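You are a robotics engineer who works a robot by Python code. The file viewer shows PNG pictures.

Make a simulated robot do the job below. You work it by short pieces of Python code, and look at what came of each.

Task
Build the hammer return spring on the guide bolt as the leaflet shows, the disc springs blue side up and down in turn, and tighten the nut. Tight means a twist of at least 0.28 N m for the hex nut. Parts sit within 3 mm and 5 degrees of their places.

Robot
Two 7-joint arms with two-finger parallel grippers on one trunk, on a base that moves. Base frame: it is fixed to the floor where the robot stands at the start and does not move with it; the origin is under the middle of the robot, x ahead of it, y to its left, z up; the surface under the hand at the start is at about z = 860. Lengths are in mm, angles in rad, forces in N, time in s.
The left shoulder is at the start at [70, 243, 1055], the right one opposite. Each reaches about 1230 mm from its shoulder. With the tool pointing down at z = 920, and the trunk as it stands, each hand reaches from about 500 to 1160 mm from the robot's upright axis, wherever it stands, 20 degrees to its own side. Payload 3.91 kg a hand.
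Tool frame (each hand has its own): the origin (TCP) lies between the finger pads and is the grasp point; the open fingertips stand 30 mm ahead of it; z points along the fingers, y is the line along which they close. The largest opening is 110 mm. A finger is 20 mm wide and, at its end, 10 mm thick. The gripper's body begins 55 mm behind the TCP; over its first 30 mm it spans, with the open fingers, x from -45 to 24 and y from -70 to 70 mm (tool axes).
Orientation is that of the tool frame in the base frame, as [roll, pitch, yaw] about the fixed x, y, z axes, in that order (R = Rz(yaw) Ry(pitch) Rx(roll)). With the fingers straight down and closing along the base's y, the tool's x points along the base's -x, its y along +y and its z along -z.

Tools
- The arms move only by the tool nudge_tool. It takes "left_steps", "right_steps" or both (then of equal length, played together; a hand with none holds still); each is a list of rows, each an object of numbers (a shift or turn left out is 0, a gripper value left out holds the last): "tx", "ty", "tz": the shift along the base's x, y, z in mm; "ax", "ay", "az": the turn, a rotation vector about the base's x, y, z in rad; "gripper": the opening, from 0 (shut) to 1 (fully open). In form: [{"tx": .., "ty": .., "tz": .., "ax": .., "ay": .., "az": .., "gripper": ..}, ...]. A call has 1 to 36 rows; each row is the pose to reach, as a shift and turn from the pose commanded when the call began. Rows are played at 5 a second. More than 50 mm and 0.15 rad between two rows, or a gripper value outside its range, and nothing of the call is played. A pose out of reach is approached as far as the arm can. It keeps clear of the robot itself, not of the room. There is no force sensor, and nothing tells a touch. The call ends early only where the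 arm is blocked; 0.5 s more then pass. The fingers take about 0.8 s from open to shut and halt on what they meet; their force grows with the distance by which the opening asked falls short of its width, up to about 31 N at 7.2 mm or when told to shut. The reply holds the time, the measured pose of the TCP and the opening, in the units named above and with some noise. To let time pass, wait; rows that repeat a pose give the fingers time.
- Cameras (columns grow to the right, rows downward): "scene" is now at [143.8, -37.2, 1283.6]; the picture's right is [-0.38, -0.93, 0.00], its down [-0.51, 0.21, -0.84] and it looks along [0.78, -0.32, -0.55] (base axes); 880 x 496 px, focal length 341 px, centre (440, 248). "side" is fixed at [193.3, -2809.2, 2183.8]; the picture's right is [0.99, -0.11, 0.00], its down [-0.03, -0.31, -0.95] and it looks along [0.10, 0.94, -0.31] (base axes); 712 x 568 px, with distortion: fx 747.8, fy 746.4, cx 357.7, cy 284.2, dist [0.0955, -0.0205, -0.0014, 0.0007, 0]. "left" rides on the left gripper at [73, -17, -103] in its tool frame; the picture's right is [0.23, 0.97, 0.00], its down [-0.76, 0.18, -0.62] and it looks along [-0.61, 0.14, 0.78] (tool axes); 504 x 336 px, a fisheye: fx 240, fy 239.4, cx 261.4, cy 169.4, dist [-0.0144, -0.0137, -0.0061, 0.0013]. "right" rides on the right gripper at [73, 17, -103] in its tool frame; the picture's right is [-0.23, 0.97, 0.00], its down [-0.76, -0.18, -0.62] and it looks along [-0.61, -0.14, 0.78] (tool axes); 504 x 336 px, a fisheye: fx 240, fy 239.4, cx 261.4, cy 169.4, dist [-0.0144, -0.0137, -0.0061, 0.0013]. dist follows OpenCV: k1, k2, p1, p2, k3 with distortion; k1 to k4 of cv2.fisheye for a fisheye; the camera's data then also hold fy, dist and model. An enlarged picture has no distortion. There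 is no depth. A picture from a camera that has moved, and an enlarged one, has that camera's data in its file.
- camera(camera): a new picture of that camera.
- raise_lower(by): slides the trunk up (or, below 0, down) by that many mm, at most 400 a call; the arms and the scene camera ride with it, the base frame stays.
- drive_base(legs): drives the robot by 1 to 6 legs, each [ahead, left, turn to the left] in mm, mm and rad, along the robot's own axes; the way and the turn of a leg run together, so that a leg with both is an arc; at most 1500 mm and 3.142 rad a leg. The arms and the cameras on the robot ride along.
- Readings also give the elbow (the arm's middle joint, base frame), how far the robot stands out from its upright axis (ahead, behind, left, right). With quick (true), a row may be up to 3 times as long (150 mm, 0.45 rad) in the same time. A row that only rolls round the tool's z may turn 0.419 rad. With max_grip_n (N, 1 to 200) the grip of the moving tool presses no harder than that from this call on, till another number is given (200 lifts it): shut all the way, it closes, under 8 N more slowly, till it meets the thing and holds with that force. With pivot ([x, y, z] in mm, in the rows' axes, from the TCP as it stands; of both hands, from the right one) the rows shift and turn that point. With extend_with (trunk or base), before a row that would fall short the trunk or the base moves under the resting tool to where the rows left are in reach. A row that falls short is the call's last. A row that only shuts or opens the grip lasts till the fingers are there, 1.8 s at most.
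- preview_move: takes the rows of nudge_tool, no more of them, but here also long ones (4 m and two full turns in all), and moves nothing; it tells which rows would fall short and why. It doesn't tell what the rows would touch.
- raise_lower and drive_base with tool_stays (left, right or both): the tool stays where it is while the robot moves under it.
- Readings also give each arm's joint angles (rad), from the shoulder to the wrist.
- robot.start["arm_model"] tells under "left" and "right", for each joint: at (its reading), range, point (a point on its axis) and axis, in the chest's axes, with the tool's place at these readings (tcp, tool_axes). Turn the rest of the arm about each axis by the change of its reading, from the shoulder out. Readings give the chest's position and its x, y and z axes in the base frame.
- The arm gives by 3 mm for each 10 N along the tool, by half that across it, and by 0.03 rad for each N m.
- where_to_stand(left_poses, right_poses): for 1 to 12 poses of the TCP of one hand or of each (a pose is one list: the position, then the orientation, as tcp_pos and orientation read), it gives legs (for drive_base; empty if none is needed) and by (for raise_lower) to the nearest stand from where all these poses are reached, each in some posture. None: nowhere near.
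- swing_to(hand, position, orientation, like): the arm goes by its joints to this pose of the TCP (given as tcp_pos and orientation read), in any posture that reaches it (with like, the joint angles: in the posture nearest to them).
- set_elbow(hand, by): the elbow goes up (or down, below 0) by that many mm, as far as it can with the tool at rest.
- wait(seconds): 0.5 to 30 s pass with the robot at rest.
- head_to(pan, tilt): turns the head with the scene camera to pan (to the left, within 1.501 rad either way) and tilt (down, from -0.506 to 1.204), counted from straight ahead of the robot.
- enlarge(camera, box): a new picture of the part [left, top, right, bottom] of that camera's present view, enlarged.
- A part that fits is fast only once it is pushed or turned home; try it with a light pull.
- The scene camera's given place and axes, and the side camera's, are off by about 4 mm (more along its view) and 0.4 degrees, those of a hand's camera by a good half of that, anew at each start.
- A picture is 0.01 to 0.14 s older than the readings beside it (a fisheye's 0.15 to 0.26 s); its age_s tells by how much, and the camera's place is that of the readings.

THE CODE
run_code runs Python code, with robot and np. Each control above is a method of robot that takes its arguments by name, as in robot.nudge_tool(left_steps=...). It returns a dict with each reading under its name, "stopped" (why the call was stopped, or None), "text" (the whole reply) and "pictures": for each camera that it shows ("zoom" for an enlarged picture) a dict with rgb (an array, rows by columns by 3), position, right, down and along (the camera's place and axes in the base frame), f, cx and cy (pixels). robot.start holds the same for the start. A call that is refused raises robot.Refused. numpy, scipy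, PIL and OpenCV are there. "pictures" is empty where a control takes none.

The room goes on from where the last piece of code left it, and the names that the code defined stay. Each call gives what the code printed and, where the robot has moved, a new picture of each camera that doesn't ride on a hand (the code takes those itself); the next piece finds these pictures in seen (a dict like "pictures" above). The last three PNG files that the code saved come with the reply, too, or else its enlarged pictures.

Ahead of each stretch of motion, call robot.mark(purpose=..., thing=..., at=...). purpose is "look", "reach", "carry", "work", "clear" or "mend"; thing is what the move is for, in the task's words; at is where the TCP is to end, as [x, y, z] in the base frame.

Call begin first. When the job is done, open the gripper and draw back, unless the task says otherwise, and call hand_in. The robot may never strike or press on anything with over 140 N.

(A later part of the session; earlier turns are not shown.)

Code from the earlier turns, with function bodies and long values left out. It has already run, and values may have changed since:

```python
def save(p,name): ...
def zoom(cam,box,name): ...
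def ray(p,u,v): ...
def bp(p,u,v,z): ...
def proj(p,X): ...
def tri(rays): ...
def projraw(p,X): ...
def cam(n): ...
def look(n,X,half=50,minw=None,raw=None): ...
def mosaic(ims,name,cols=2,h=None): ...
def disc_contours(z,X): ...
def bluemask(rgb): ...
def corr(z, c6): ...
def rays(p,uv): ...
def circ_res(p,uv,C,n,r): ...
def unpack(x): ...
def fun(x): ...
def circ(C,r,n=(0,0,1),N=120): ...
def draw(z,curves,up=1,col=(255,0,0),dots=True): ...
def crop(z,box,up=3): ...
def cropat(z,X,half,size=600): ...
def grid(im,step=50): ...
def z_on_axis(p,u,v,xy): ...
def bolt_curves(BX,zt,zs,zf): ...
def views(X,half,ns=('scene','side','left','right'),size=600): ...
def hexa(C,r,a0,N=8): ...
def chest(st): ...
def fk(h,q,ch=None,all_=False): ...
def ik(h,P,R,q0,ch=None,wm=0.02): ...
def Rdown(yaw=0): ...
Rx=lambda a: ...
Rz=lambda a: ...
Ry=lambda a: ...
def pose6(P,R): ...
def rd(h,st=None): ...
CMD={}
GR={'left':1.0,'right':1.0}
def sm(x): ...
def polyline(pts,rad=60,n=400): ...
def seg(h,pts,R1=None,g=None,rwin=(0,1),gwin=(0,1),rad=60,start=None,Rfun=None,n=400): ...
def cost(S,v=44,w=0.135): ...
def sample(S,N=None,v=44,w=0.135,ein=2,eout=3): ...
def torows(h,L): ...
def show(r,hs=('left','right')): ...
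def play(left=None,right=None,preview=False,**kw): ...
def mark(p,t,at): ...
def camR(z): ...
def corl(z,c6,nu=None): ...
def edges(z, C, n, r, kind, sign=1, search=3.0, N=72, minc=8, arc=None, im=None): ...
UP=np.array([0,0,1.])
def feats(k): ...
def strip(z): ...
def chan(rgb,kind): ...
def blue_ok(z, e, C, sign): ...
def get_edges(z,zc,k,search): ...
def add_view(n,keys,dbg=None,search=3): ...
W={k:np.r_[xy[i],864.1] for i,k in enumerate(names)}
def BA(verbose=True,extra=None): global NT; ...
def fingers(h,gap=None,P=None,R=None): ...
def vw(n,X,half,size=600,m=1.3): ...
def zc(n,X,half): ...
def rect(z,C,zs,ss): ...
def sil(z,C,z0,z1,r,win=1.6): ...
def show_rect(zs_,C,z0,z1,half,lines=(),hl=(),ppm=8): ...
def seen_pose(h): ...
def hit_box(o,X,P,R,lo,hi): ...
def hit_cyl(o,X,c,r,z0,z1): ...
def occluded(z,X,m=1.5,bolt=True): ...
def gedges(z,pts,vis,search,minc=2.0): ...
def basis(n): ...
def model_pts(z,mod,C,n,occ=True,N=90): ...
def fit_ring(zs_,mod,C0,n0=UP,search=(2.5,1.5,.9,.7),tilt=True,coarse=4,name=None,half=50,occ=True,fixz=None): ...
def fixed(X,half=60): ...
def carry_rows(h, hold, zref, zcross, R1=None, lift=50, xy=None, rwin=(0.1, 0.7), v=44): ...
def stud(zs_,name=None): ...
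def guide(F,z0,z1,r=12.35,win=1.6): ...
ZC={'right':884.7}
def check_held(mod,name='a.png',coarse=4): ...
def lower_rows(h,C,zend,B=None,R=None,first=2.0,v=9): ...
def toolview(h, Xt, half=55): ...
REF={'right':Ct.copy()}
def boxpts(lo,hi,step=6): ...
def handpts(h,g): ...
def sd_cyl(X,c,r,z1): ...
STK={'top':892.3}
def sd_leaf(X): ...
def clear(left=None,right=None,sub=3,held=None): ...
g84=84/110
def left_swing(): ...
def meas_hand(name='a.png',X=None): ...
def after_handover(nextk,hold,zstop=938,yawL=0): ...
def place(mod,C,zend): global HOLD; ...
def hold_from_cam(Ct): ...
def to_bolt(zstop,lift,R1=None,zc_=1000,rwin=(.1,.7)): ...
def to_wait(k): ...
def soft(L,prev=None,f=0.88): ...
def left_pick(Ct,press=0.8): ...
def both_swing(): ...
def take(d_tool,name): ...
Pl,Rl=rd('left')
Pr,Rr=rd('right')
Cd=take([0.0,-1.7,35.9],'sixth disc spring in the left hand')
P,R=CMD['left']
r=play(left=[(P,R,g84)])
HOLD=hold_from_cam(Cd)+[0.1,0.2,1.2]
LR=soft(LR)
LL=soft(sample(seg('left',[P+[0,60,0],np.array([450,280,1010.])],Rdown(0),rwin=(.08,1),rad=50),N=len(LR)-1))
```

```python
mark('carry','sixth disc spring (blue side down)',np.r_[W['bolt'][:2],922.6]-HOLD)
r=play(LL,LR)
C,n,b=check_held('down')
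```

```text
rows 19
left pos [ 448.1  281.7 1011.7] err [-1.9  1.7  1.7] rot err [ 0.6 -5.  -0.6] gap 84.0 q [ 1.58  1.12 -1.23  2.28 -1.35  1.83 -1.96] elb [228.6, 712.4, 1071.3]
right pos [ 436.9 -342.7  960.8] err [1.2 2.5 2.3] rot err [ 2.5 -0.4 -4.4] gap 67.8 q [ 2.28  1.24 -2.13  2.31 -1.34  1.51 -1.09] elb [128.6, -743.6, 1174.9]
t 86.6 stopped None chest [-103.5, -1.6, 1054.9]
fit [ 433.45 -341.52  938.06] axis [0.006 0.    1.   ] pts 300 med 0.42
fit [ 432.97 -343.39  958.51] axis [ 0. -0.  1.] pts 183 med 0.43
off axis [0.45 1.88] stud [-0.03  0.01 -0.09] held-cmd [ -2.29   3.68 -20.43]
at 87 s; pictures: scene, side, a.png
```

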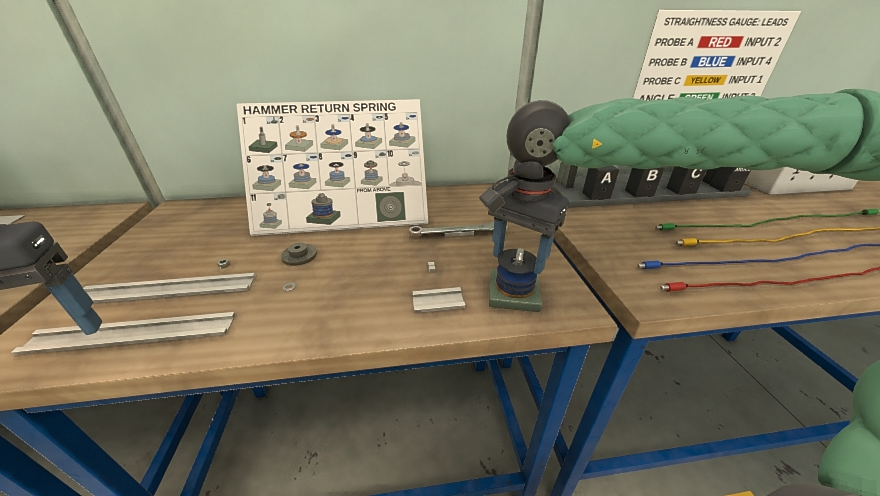

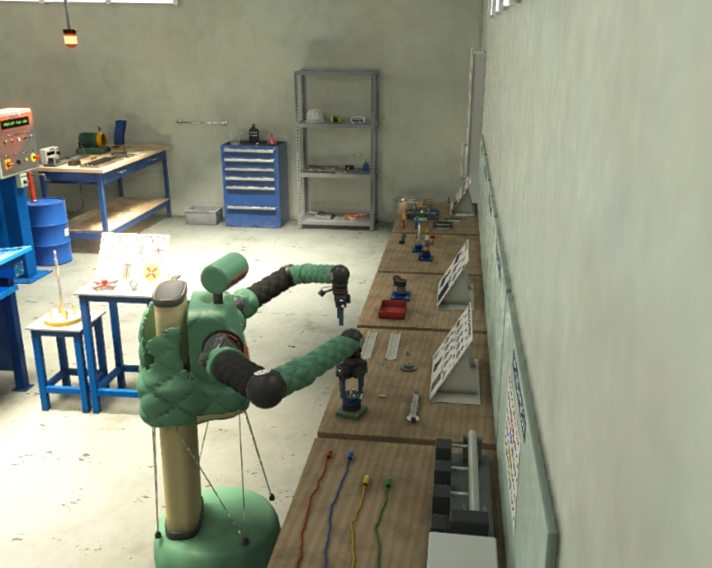

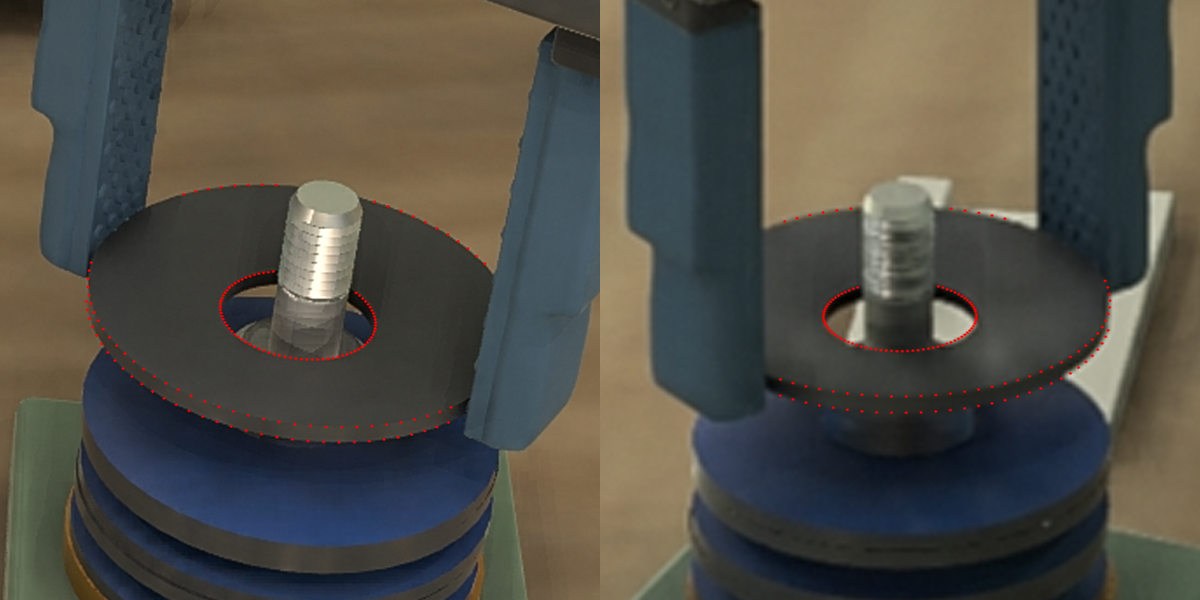

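```python
HOLD=C-CMD['right'][0]; P,R=CMD['right']; d=np.r_[(W['bolt']-C)[:2],0]
r=play(right=[(P+d*.9-[0,0,2.2],R,GR['right']),(P+d-[0,0,3],R,GR['right'])])
C,n,b=check_held('down',coarse=2.1)
if np.linalg.norm((C-W['bolt'])[:2])<2.5: C,n=place('down',C,922.4)
```

```text
rows 2
right pos [ 435.1 -345.4  958.3] err [-0.2  1.7  2.8] rot err [ 3.4  0.1 -1.4] gap 67.8 q [ 2.28  1.24 -2.13  2.31 -1.34  1.51 -1.1 ] elb [123.2, -745.5, 1171.5]
t 87.3 stopped None chest [-103.6, -1.6, 1054.9]
fit [ 432.65 -343.89  935.15] axis [ 0.006 -0.     1.   ] pts 298 med 0.38
fit [ 433.07 -343.39  958.44] axis [ 0. -0.  1.] pts 184 med 0.45
off axis [-0.35 -0.49] stud [ 0.07  0.01 -0.16] held-cmd [ -2.64   3.19 -20.34]
rows 4
right pos [ 436.9 -345.   945.7] err [1.2 1.6 3. ] rot err [ 4.3  0.6 -3.4] gap 67.8 q [ 2.26  1.25 -2.14  2.31 -1.36  1.49 -1.09] elb [126.2, -747.0, 1168.9]
t 88.4 stopped None chest [-103.6, -1.5, 1054.9]
fit [ 432.99 -343.6   922.68] axis [0.007 0.    1.   ] pts 248 med 0.31
off [-0.01 -0.2 ] held-cmd [ -2.67   3.   -20.07]
fit [ 433.05 -343.37  958.44] axis [ 0. -0.  1.] pts 184 med 0.44
at 88 s; pictures: scene, side, a.png
```

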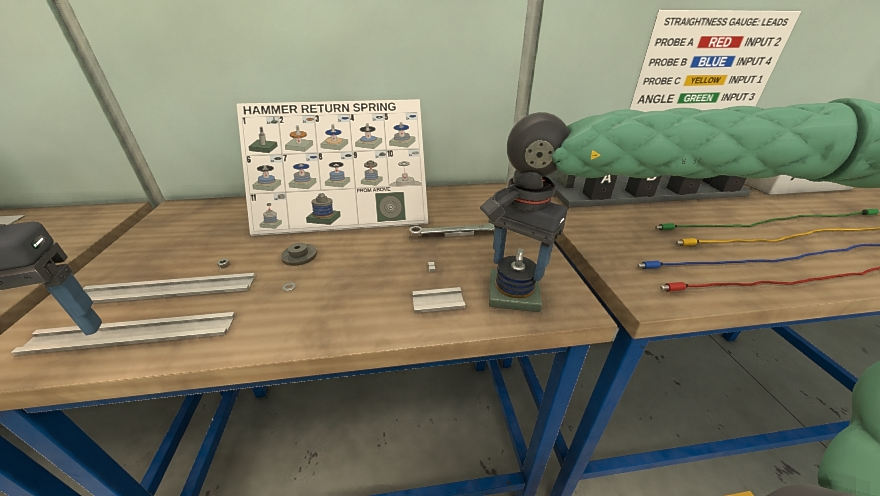

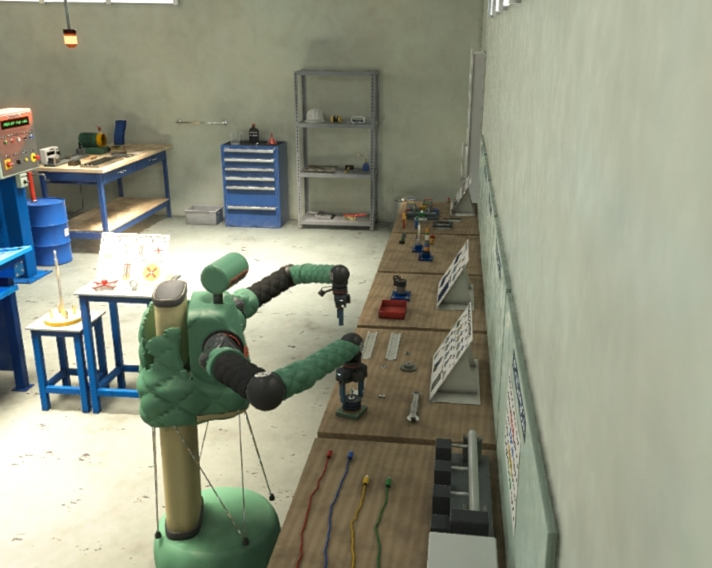

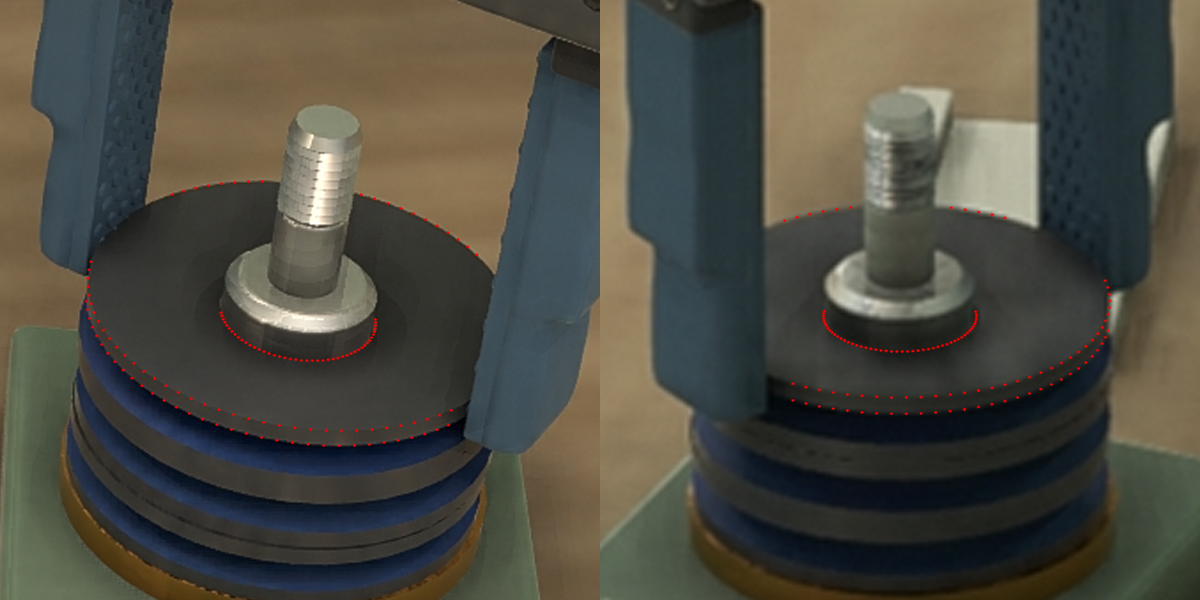

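```python
STK['top']=922.6
Cc,_=fit_ring(fixed(W['cap'],55),'cap',[709.3,20.2,882.9],tilt=False,coarse=2,name='a.png'); W['cap']=Cc
Cw,_=fit_ring(fixed(W['washer'],30),'washer',[607,44.3,862.2],tilt=False,coarse=2,name='b.png',half=18,search=(1.2,.8,.6)); W['washer']=Cw
P,R=CMD['right']
tgC=np.r_[W['cap'][:2]-[-2.6,1.8],W['cap'][2]-12+30-2.8]
LC=soft(sample(seg('right',[P+[0,0,75],tgC+[0,0,85],tgC],None,g=54/110,gwin=(.25,.65),rad=[30,60],start=(P,R,g84)),ein=1,eout=5))
sv=GR['right'];GR['right']=g84;clear(None,LC);_=play(right=LC,preview=True);GR['right']=sv
```

```text
fit [709.17  20.62 882.55] axis [0. 0. 1.] pts 532 med 0.43
fit [606.69  44.62 862.17] axis [0. 0. 1.] pts 361 med 0.83
rbolt [ 29  35  28  28  48  87 129 166 199 235 273 312 345 363 364 363 362 362]
rstack [  6  29  59  62  62  80 113 152 194 228 261 297 328 343 343 341 340 340]
rtable [ 62  90 120 124 120 117 114 111 108 104 101  96  77  52  31  17  11  10]
preview 18 every row is in reach
at 88 s; pictures: scene, side, a.png, b.png
```

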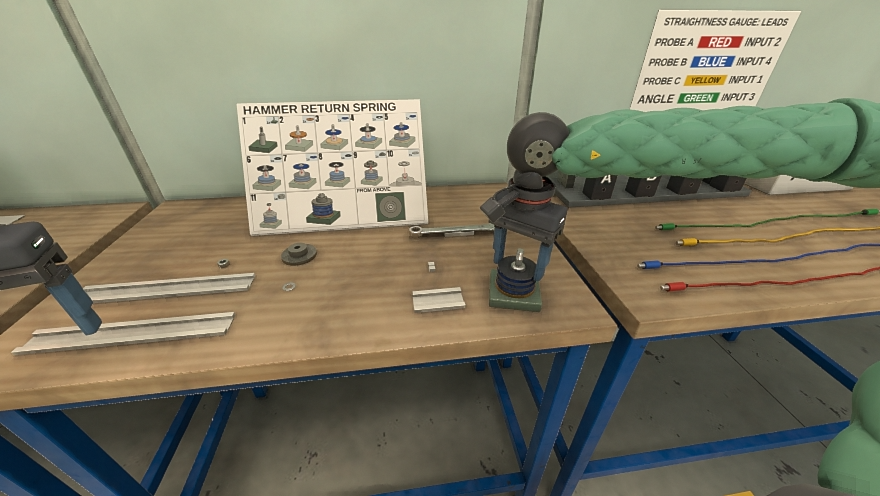

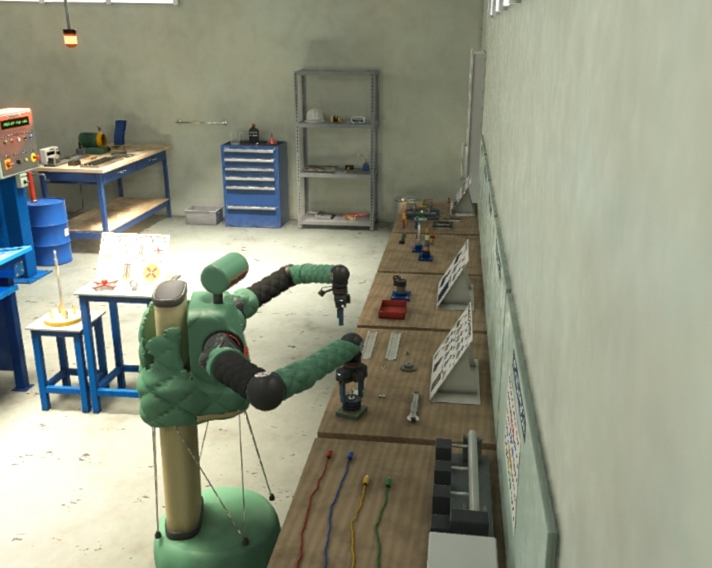

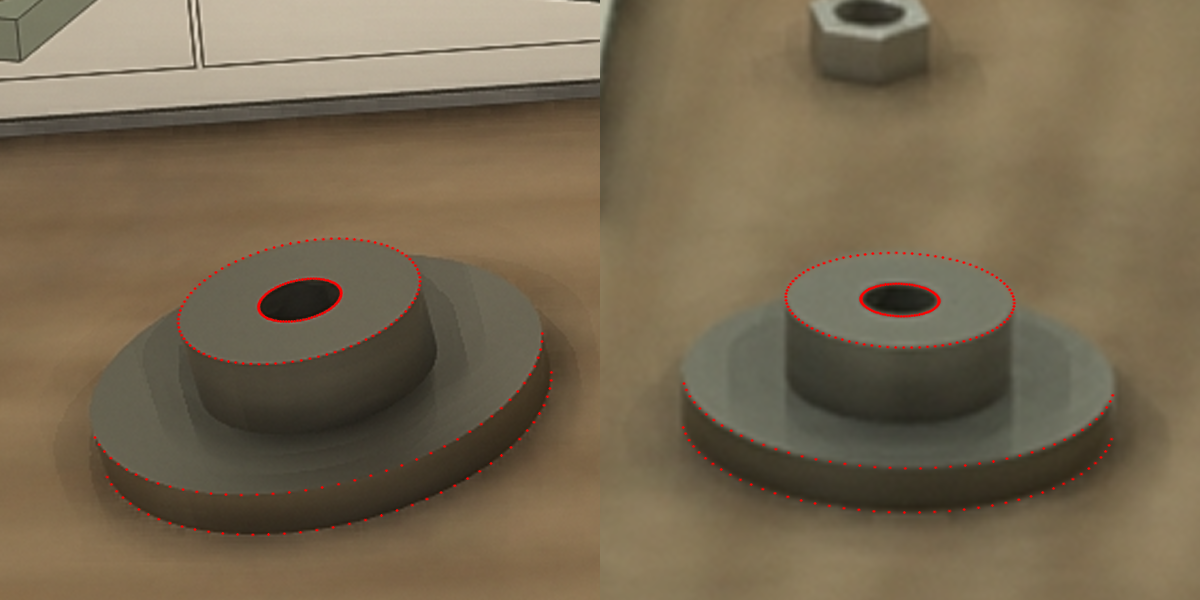

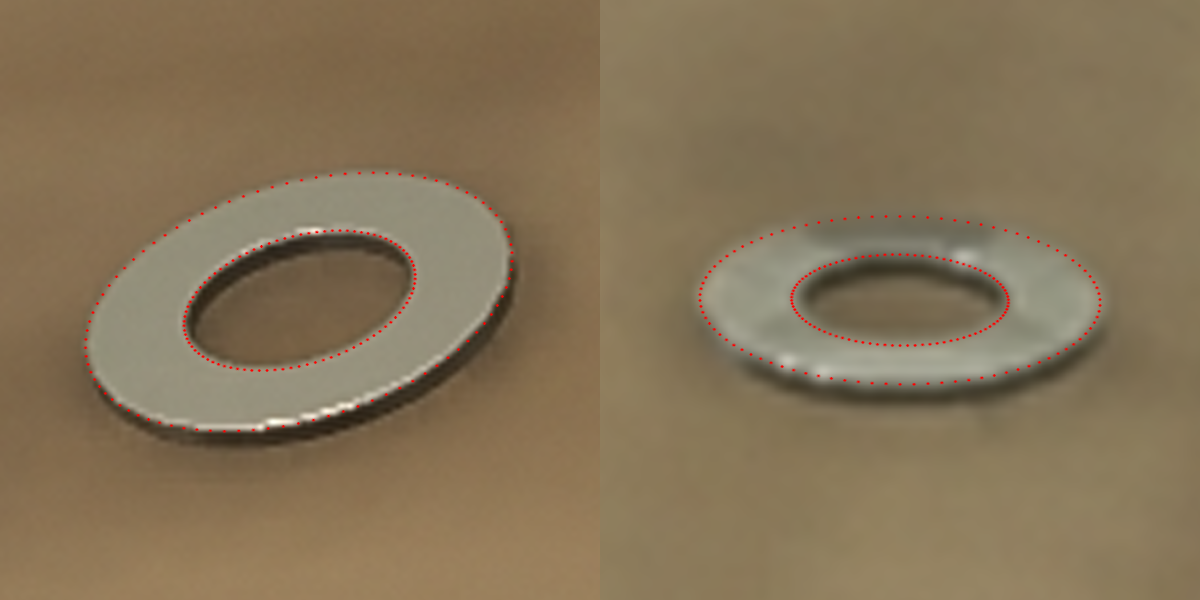

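```python
def gstep(L,g0,g1,k): return [(p,r_,g0 if i<k else g1) for i,(p,r_,_) in enumerate(L)]
LC=gstep(LC,g84,54/110,6)
P,R=CMD['right']; mark('clear','sixth disc spring',P)
r=play(right=[(P,R,g84)])
mark('reach','pressure cap',tgC)
r=play(right=LC)
mosaic([vw(n_,W['cap'],55,600) for n_ in('scene','side','right')],'a.png',cols=3)
Ct,nt=fit_ring([toolview('right',[0,0,16])],[(19,0,'all'),(6.5,0,'all'),(36,-14,'near')],[1.9,1.8,14.5],n0=-UP,occ=False,tilt=False)
```

```text
rows 1
right pos [ 436.5 -344.4  945.4] err [0.8 2.2 2.7] rot err [ 4.3  0.6 -3.4] gap 84.1 q [ 2.25  1.24 -2.14  2.31 -1.36  1.49 -1.09] elb [126.2, -747.0, 1168.9]
t 89.2 stopped None chest [-103.6, -1.5, 1054.9]
rows 18
right pos [711.4  20.6 900.9] err [-0.4  1.8  3.2] rot err [-4.8  0.3 -2.4] gap 53.7 q [ 1.94  0.35 -2.01  1.57 -1.22  1.28 -1.  ] elb [450.0, -393.7, 1229.8]
t 93.6 stopped None chest [-102.3, 2.7, 1054.5]
fit [-1.14  1.34 15.18] axis [-0. -0. -1.] pts 223 med 0.62
at 94 s; pictures: scene, side, a.png
```

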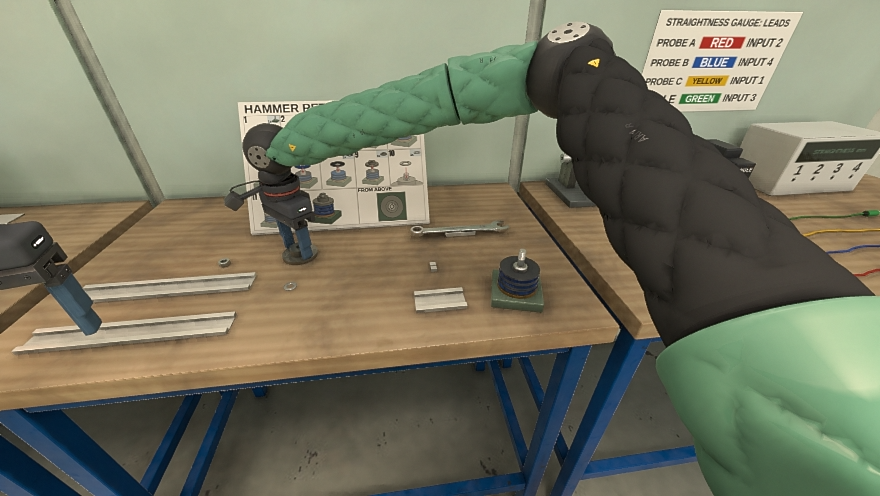

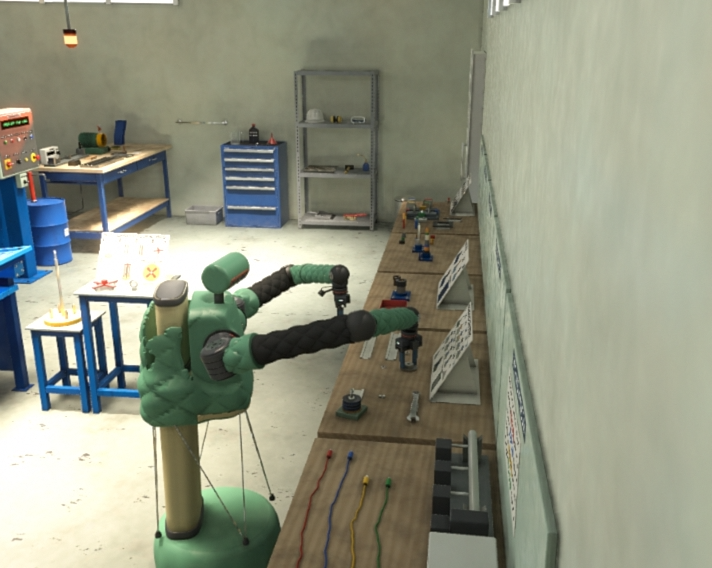

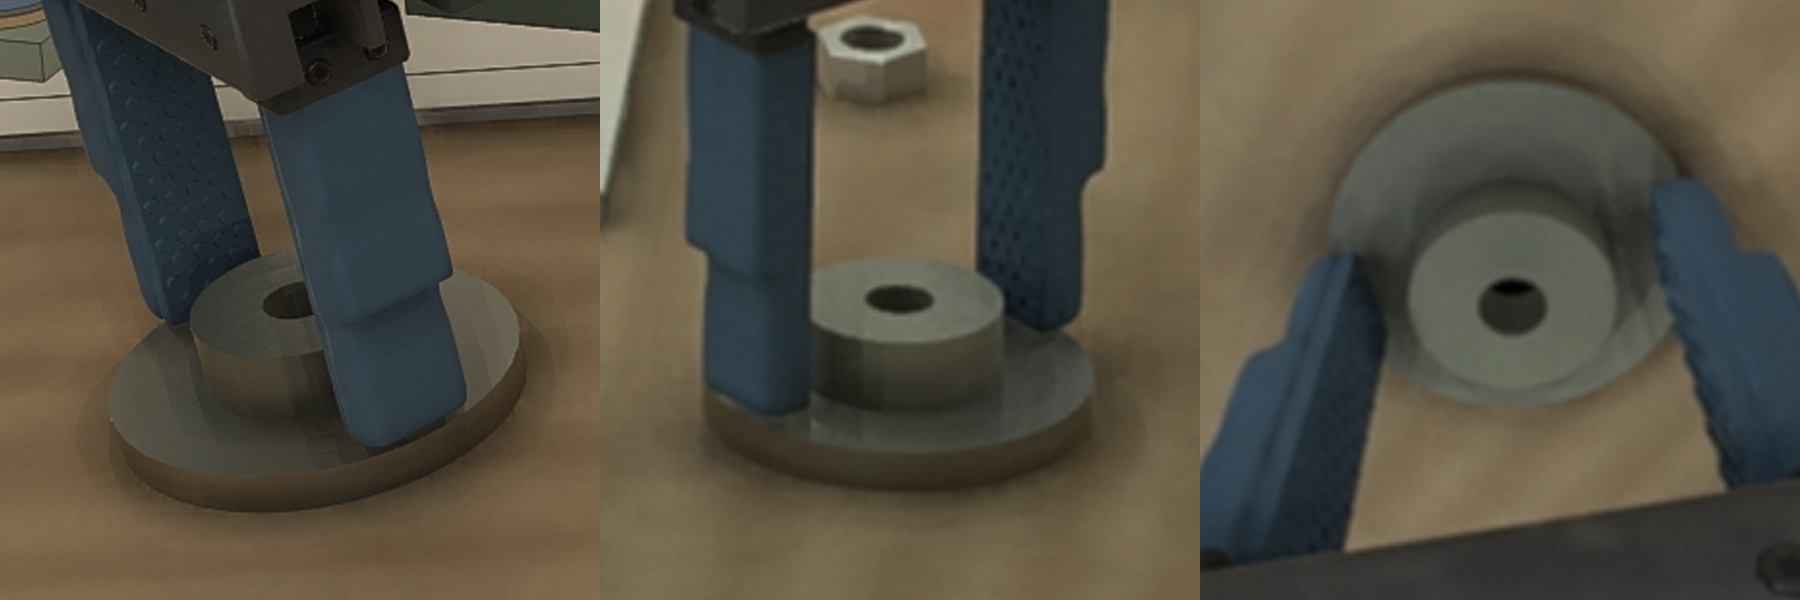

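```python
P,R=CMD['right']; r=play(right=[(P,R,26/110)])
assert 33<r['right_finger_gap']<39
Ct,nt=fit_ring([toolview('right',[0,0,16])],[(19,0,'all'),(6.5,0,'all'),(36,-14,'near')],Ct,n0=-UP,occ=False,tilt=False,name='a.png')
HOLD=hold_from_cam(Ct)+[0.3,0.3,0]; print(HOLD)
L=soft(to_bolt(980,np.array([0,0,55.]),None,zc_=1022)); clear(None,L,held=['right'])
print(np.array([l[0]+HOLD for l in L]).round(1))
```

```text
rows 1
right pos [711.9  19.7 900.3] err [0.1 0.9 2.6] rot err [-5.8  2.  -2.4] gap 37.4 q [ 1.94  0.35 -2.01  1.57 -1.22  1.28 -1.  ] elb [447.8, -395.1, 1229.6]
t 94.6 stopped None chest [-102.4, 2.7, 1054.5]
fit [ 0.13  1.61 15.13] axis [-0. -0. -1.] pts 224 med 0.67
[ -1.943    0.7964 -16.0279]
rbolt [362 362 337 301 265 231 199 171 148 113  81  59  53  48  31  18  13  12]
rstack [340 341 318 284 252 222 196 165 133 106  90  86  87  84  66  53  47  46]
rtable [ 14  32  57  76  84  93 102 110 119 127 136 144 149 145 128 115 109 108]
[[ 709.8   19.6  895.1]
 [ 706.9   15.7  921.1]
 [ 688.2   -8.8  944.5]
 [ 664.5  -39.9  953.2]
 [ 640.8  -70.9  961.8]
 [ 617.1 -102.   970.5]
 [ 593.4 -133.1  979.1]
 [ 569.7 -164.2  987.7]
 [ 546.  -195.3  996.3]
 [ 522.2 -226.4 1005. ]
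 [ 498.5 -257.5 1013.6]
 [ 474.6 -288.9 1020. ]
 [ 454.4 -315.3 1022. ]
 [ 438.8 -335.8 1017.1]
 [ 433.2 -343.1 1000. ]
 [ 433.  -343.4  986.7]
 [ 433.  -343.4  980.8]
 [ 433.  -343.4  980. ]]
at 95 s; pictures: scene, side, a.png
```

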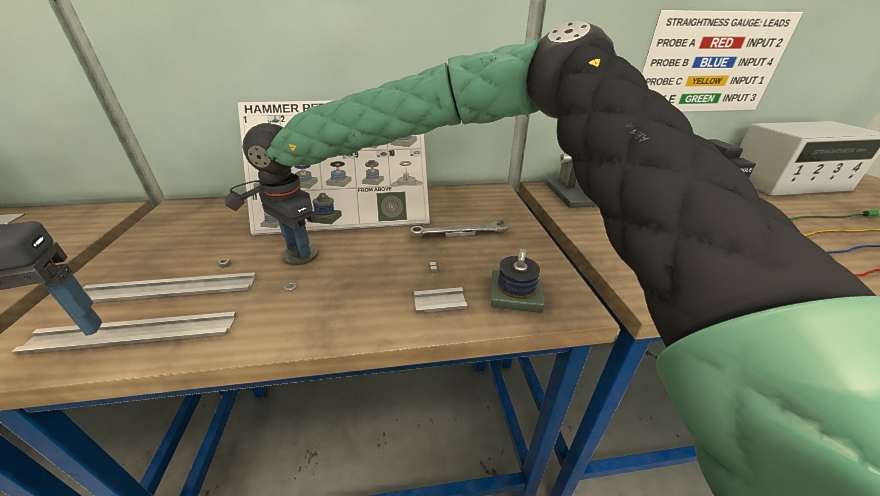

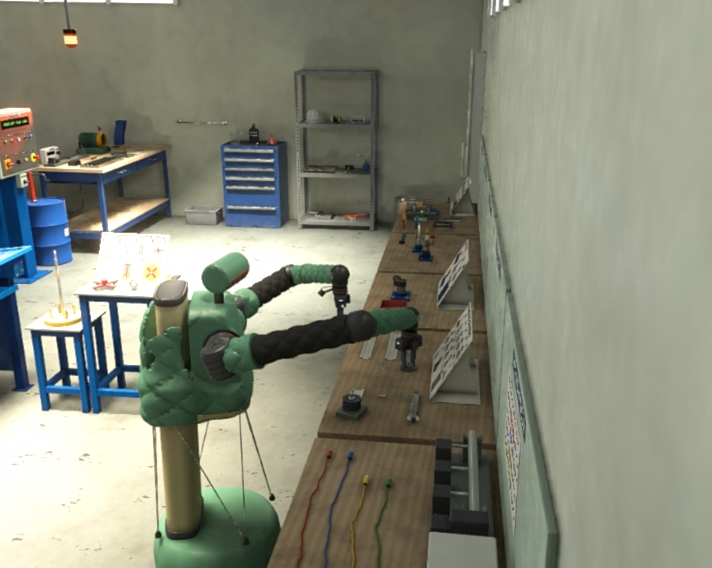

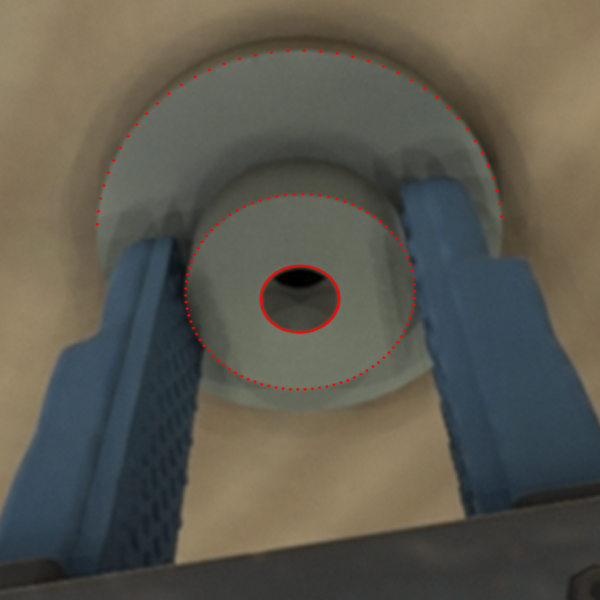

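```python
L=soft(to_bolt(982,np.array([0,0,55.]),None,zc_=1024))
mark('carry','pressure cap',np.r_[W['bolt'][:2],944.6]-HOLD)
r=play(right=L)
X=CMD['right'][0]+HOLD; F=fixed(X-[0,0,25],70); C,n=fit_ring(F,'cap',X,name='a.png'); print('off',(C-W['bolt'])[:2],'bottom off',(C-22*n-W['bolt']),C-CMD['right'][0])
Cs,ns=fit_ring(F,[(35,0,'near'),(35,-3,'near')],[433,-343.6,922.6],coarse=0,tilt=False,name='b.png')
```

```text
rows 18
right pos [ 435.7 -342.8 1000.5] err [0.8 1.4 2.5] rot err [-4.8  0.3 -2.4] gap 37.4 q [ 2.31  1.23 -2.08  2.29 -1.27  1.57 -1.1 ] elb [127.1, -743.1, 1183.1]
t 99.1 stopped None chest [-103.6, -0.1, 1053.5]
fit [ 432.87 -343.11  982.69] axis [0.004 0.002 1.   ] pts 445 med 0.37
off [-0.1279  0.2853] bottom off [-0.2164  0.2325  2.0884] [ -2.0709   1.0817 -15.3397]
fit [ 433.46 -343.02  922.62] axis [-0. -0.  1.] pts 163 med 0.25
at 99 s; pictures: scene, side, a.png, b.png
```

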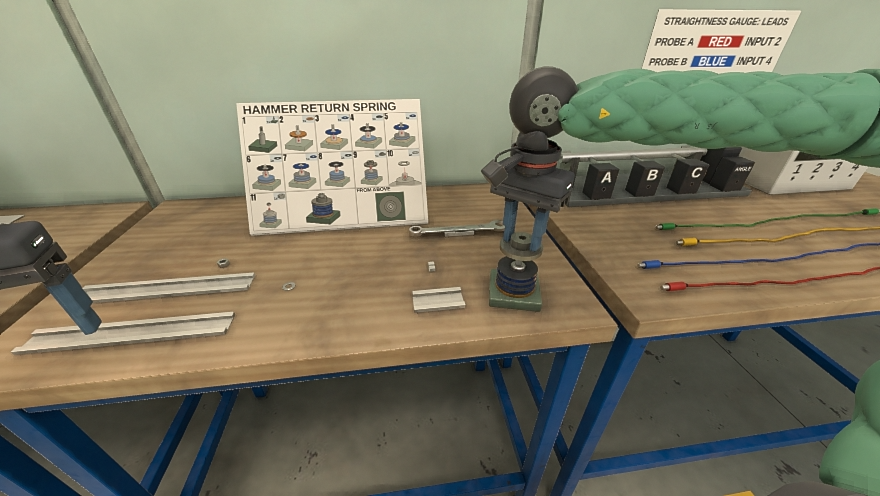

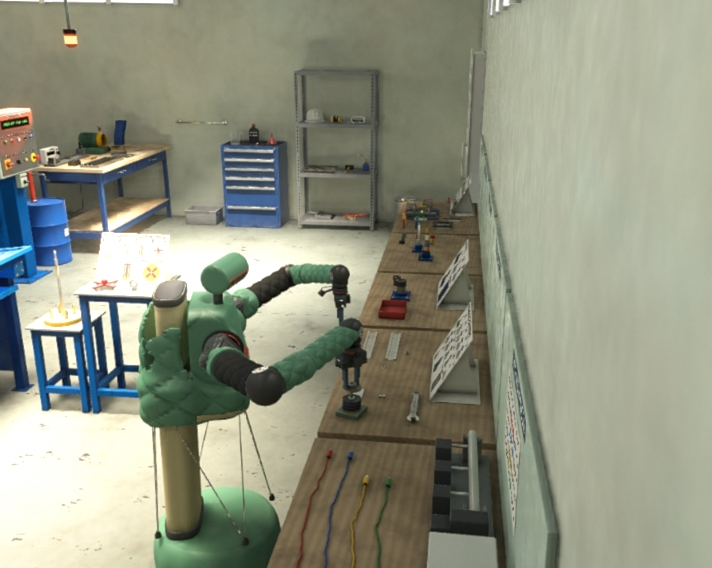

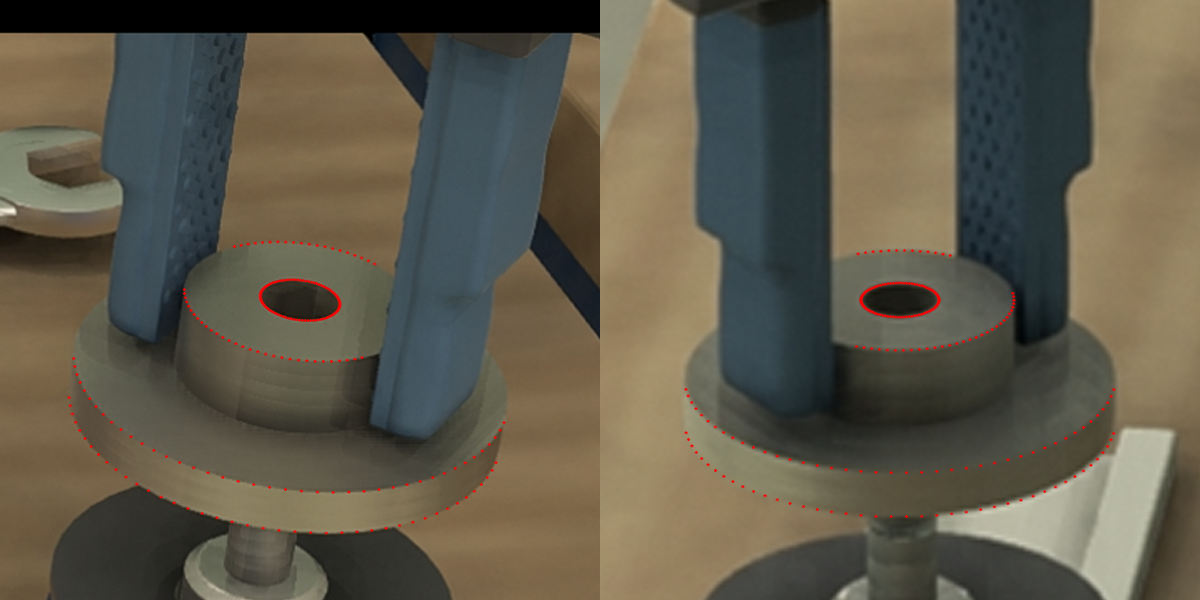

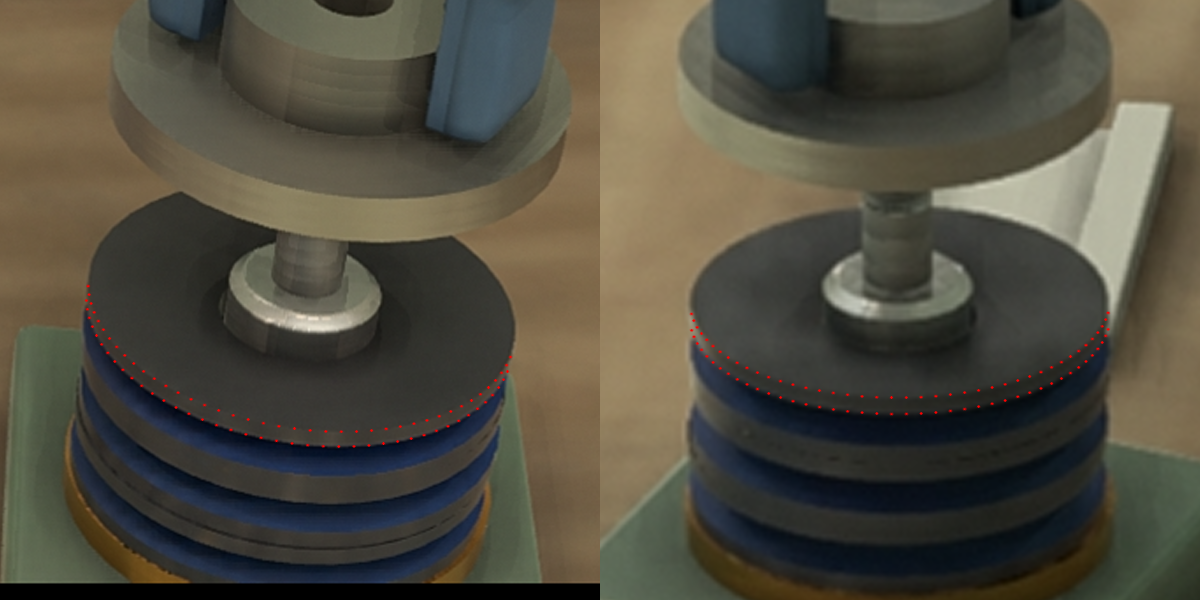

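```python
HOLD=C-CMD['right'][0]
r=play(right=lower_rows('right',C-[0.07,0.04,0],944.5,first=4,v=7))
X=CMD['right'][0]+HOLD; F=fixed(X-[0,0,15],70); C,n=fit_ring(F,'cap',X,name='a.png',coarse=2.1); print('off',(C-W['bolt'])[:2],C-CMD['right'][0]); b=stud(F)
```

```text
rows 8
right pos [ 435.7 -343.   962.6] err [0.5 1.5 2.8] rot err [-5.8  2.  -2.4] gap 37.4 q [ 2.26  1.24 -2.11  2.31 -1.34  1.52 -1.09] elb [131.9, -743.4, 1171.4]
t 101.1 stopped None chest [-103.3, -0.6, 1055.1]
fit [ 433.49 -343.08  944.59] axis [0.005 0.003 1.   ] pts 310 med 0.26
off [0.4928 0.3242] [ -1.6863   1.4041 -15.2493]
fit [ 433.06 -343.41  958.51] axis [ 0. -0.  1.] pts 184 med 0.43
at 101 s; pictures: scene, side, a.png
```

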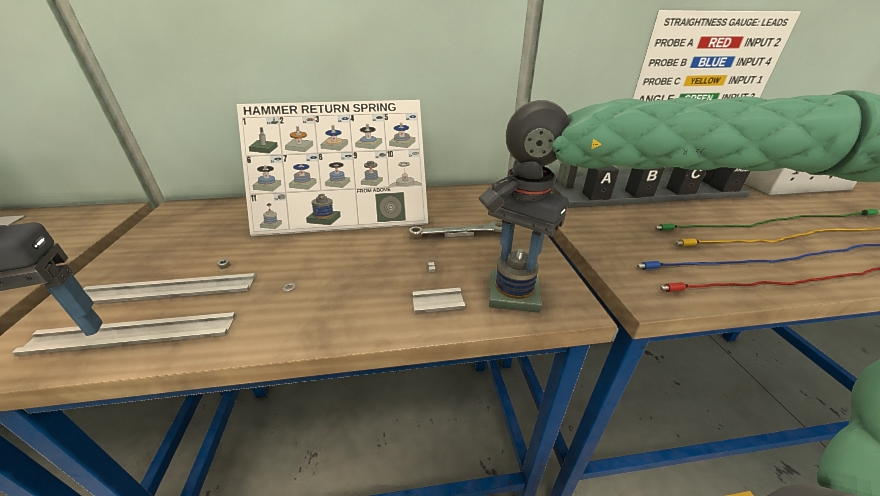

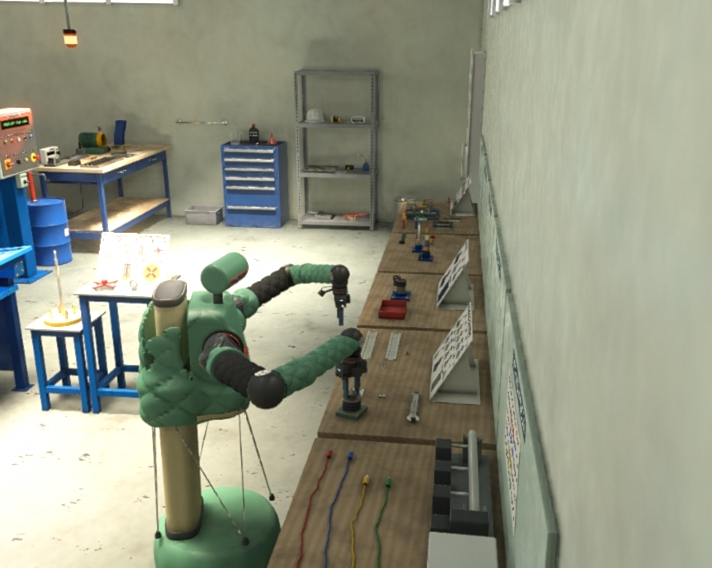

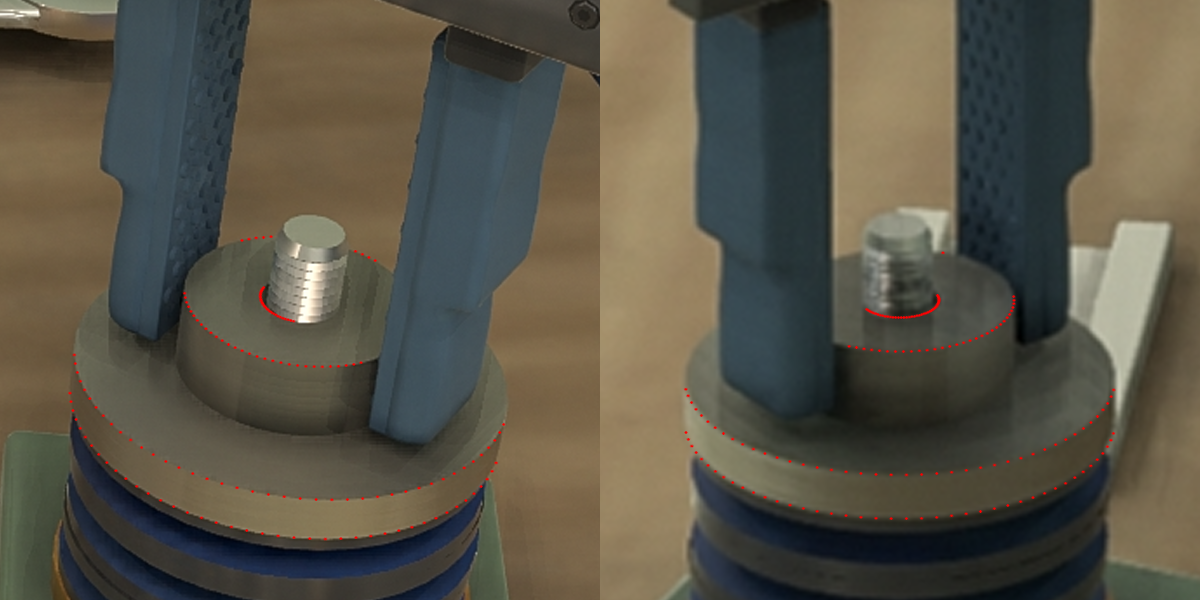

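```python
P,R=CMD['right']; g50=50/110; g40=40/110
tgW=np.r_[W['washer'][:2]-[-2.3,2.3],ZC['right']-0.2]
LW=gstep(soft(sample(seg('right',[P+[0,0,60],tgW+[0,0,85],tgW],None,rad=[25,60],start=(P,R,g50)),ein=1,eout=5)),g50,g40,6)
sv=GR['right'];GR['right']=g50;clear(None,LW);GR['right']=sv
print(np.array([l[0] for l in LW[:4]]).round())
```

```text
rbolt [ 17  17  30  41  74 113 141 171 205 241 279 311 328 330 328 328 328]
rstack [ 17  43  64  63  72  99 135 172 199 231 264 294 308 308 306 306 306]
rtable [ 79 105 126 121 117 112 107 102  98  93  86  66  41  20   6   0  -1]
[[ 435. -344.  981.]
 [ 441. -333. 1016.]
 [ 457. -295. 1014.]
 [ 474. -257. 1009.]]
at 101 s; pictures: none, as the robot has not moved
```

```python
mark('clear','pressure cap',P)
r=play(right=[(P,R,g50)])
mark('reach','washer',tgW)
r=play(right=LW)
mosaic([vw(n_,W['washer']+[0,0,3],36,600) for n_ in('scene','side','right')],'a.png',cols=3)
Ct,nt=fit_ring([toolview('right',[0,0,25],30)],[(12,0,'all'),(6.4,0,'all')],[1,1.8,25],n0=-UP,occ=False,tilt=False,search=(1.5,1,.6),name='b.png',half=25)
F=fixed([433,-343,930],70); C,n=fit_ring(F,'cap',[433.4,-343.1,944.6],coarse=0); b=stud(F)
```

```text
rows 1
right pos [ 436.  -343.   962.1] err [0.8 1.5 2.3] rot err [-4.   3.  -2.4] gap 49.6 q [ 2.26  1.24 -2.11  2.31 -1.34  1.52 -1.09] elb [128.2, -743.5, 1173.4]
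t 101.9 stopped None chest [-103.2, -0.5, 1055.1]
rows 17
right pos [610.4  44.3 889.4] err [1.4 2.  2.6] rot err [ 1.3  3.7 -2.4] gap 39.6 q [ 1.98  0.36 -2.02  1.81 -1.25  1.21 -0.79] elb [437.9, -404.1, 1249.0]
t 105.5 stopped None chest [-101.6, 2.7, 1055.3]
fit [-0.66  2.8  27.45] axis [ 0. -0. -1.] pts 184 med 0.3
fit [ 433.44 -343.09  944.55] axis [0.002 0.001 1.   ] pts 399 med 0.26
fit [ 433.02 -343.44  958.54] axis [ 0. -0.  1.] pts 180 med 0.48
at 106 s; pictures: scene, side, a.png, b.png
```

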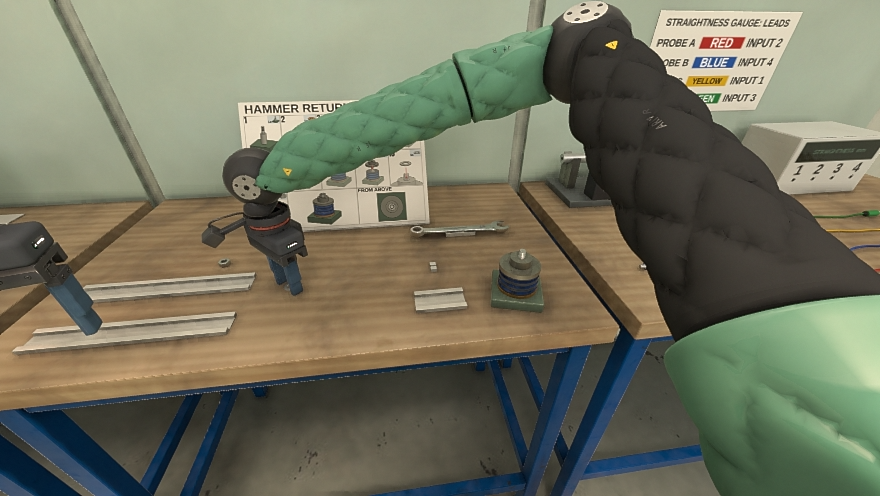

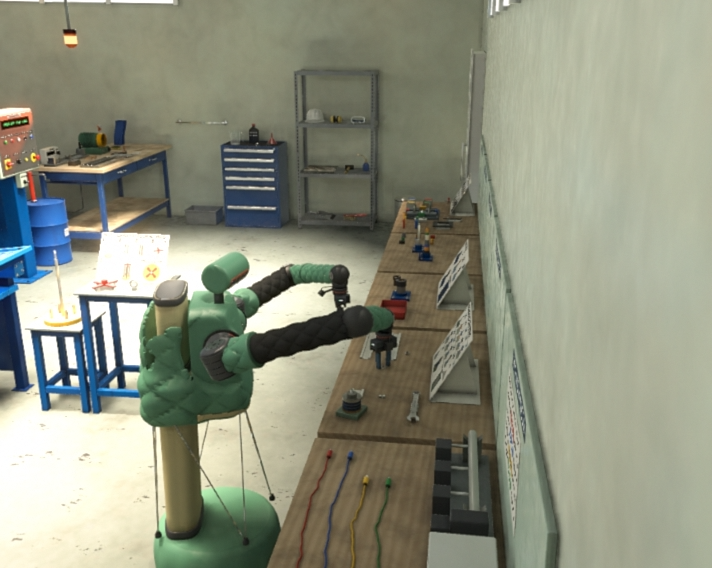

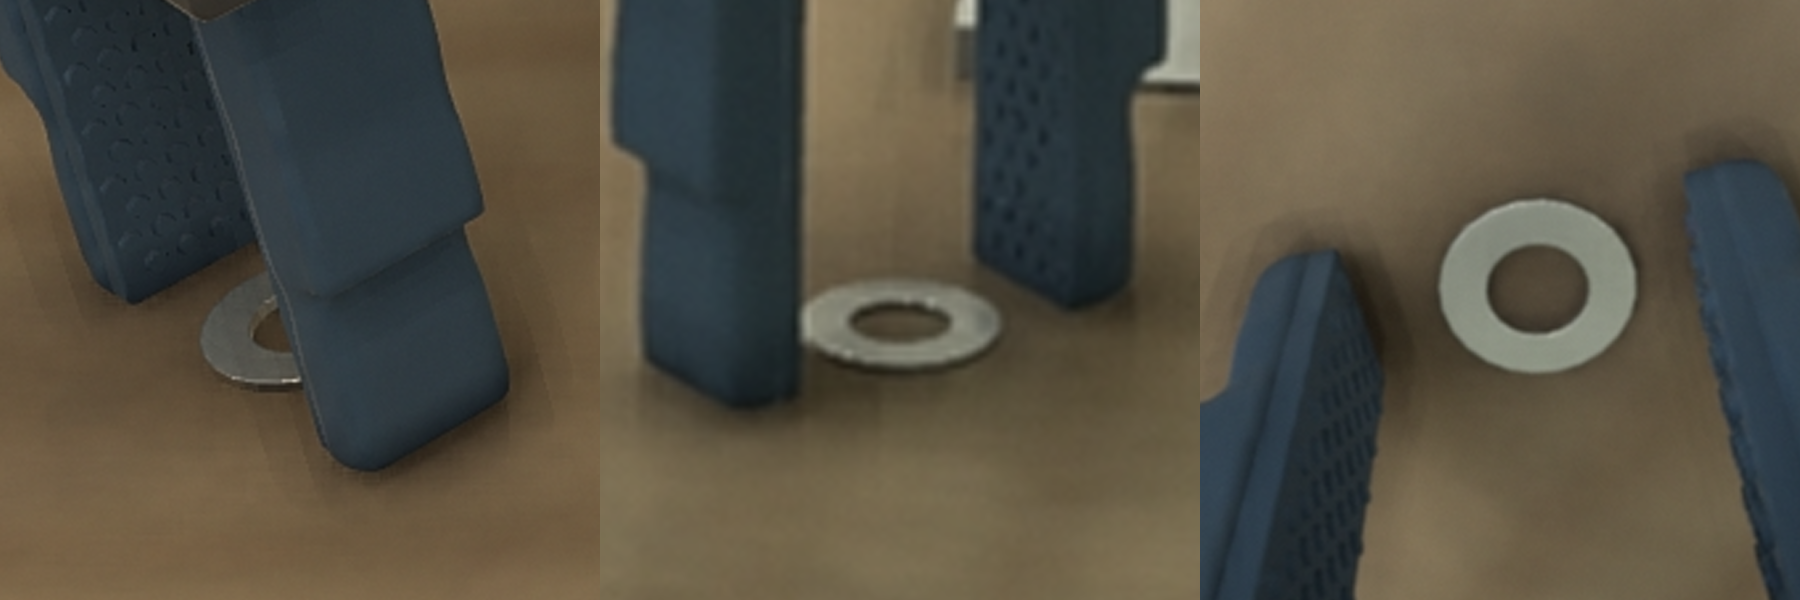

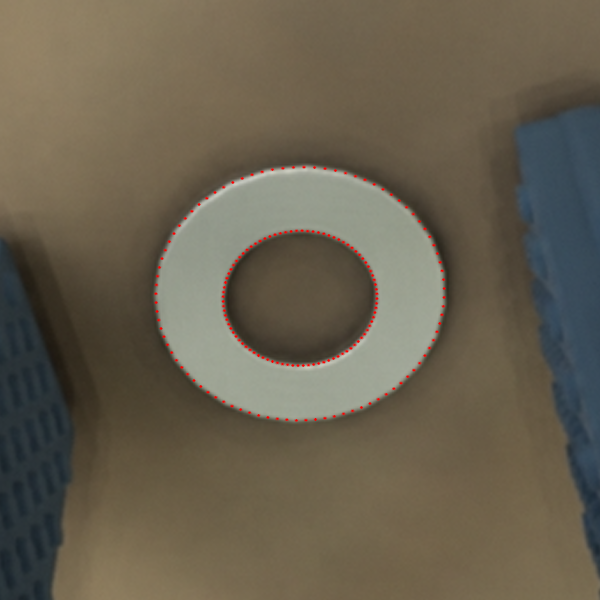

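```python
P,R=CMD['right']; P=P+R@[0,0.8,0.9]
r=play(right=[(P,R,g40),(P,R,15/110)],max_grip_n=10)
Ct,nt=fit_ring([toolview('right',[0,0,25],30)],[(12,0,'near'),(12,0,'far'),(6.4,0,'all')],[0,1.8,25],n0=-UP,occ=False,search=(1.5,1,.6),name='b.png',half=25)
mosaic([vw(n_,W['washer']+[0,0,3],30,600) for n_ in('scene','side')],'a.png',cols=2)
```

```text
rows 2
right pos [609.   44.6 889.9] err [-0.7  1.9  4. ] rot err [-0.9 -2.4 -3.4] gap 23.6 q [ 1.98  0.36 -2.02  1.81 -1.25  1.21 -0.79] elb [439.5, -403.3, 1248.8]
t 107.2 stopped None chest [-101.9, 2.7, 1055.3]
fit [-0.42  1.58 25.96] axis [ 0.01   0.002 -1.   ] pts 174 med 0.33
at 107 s; pictures: scene, side, b.png, a.png
```

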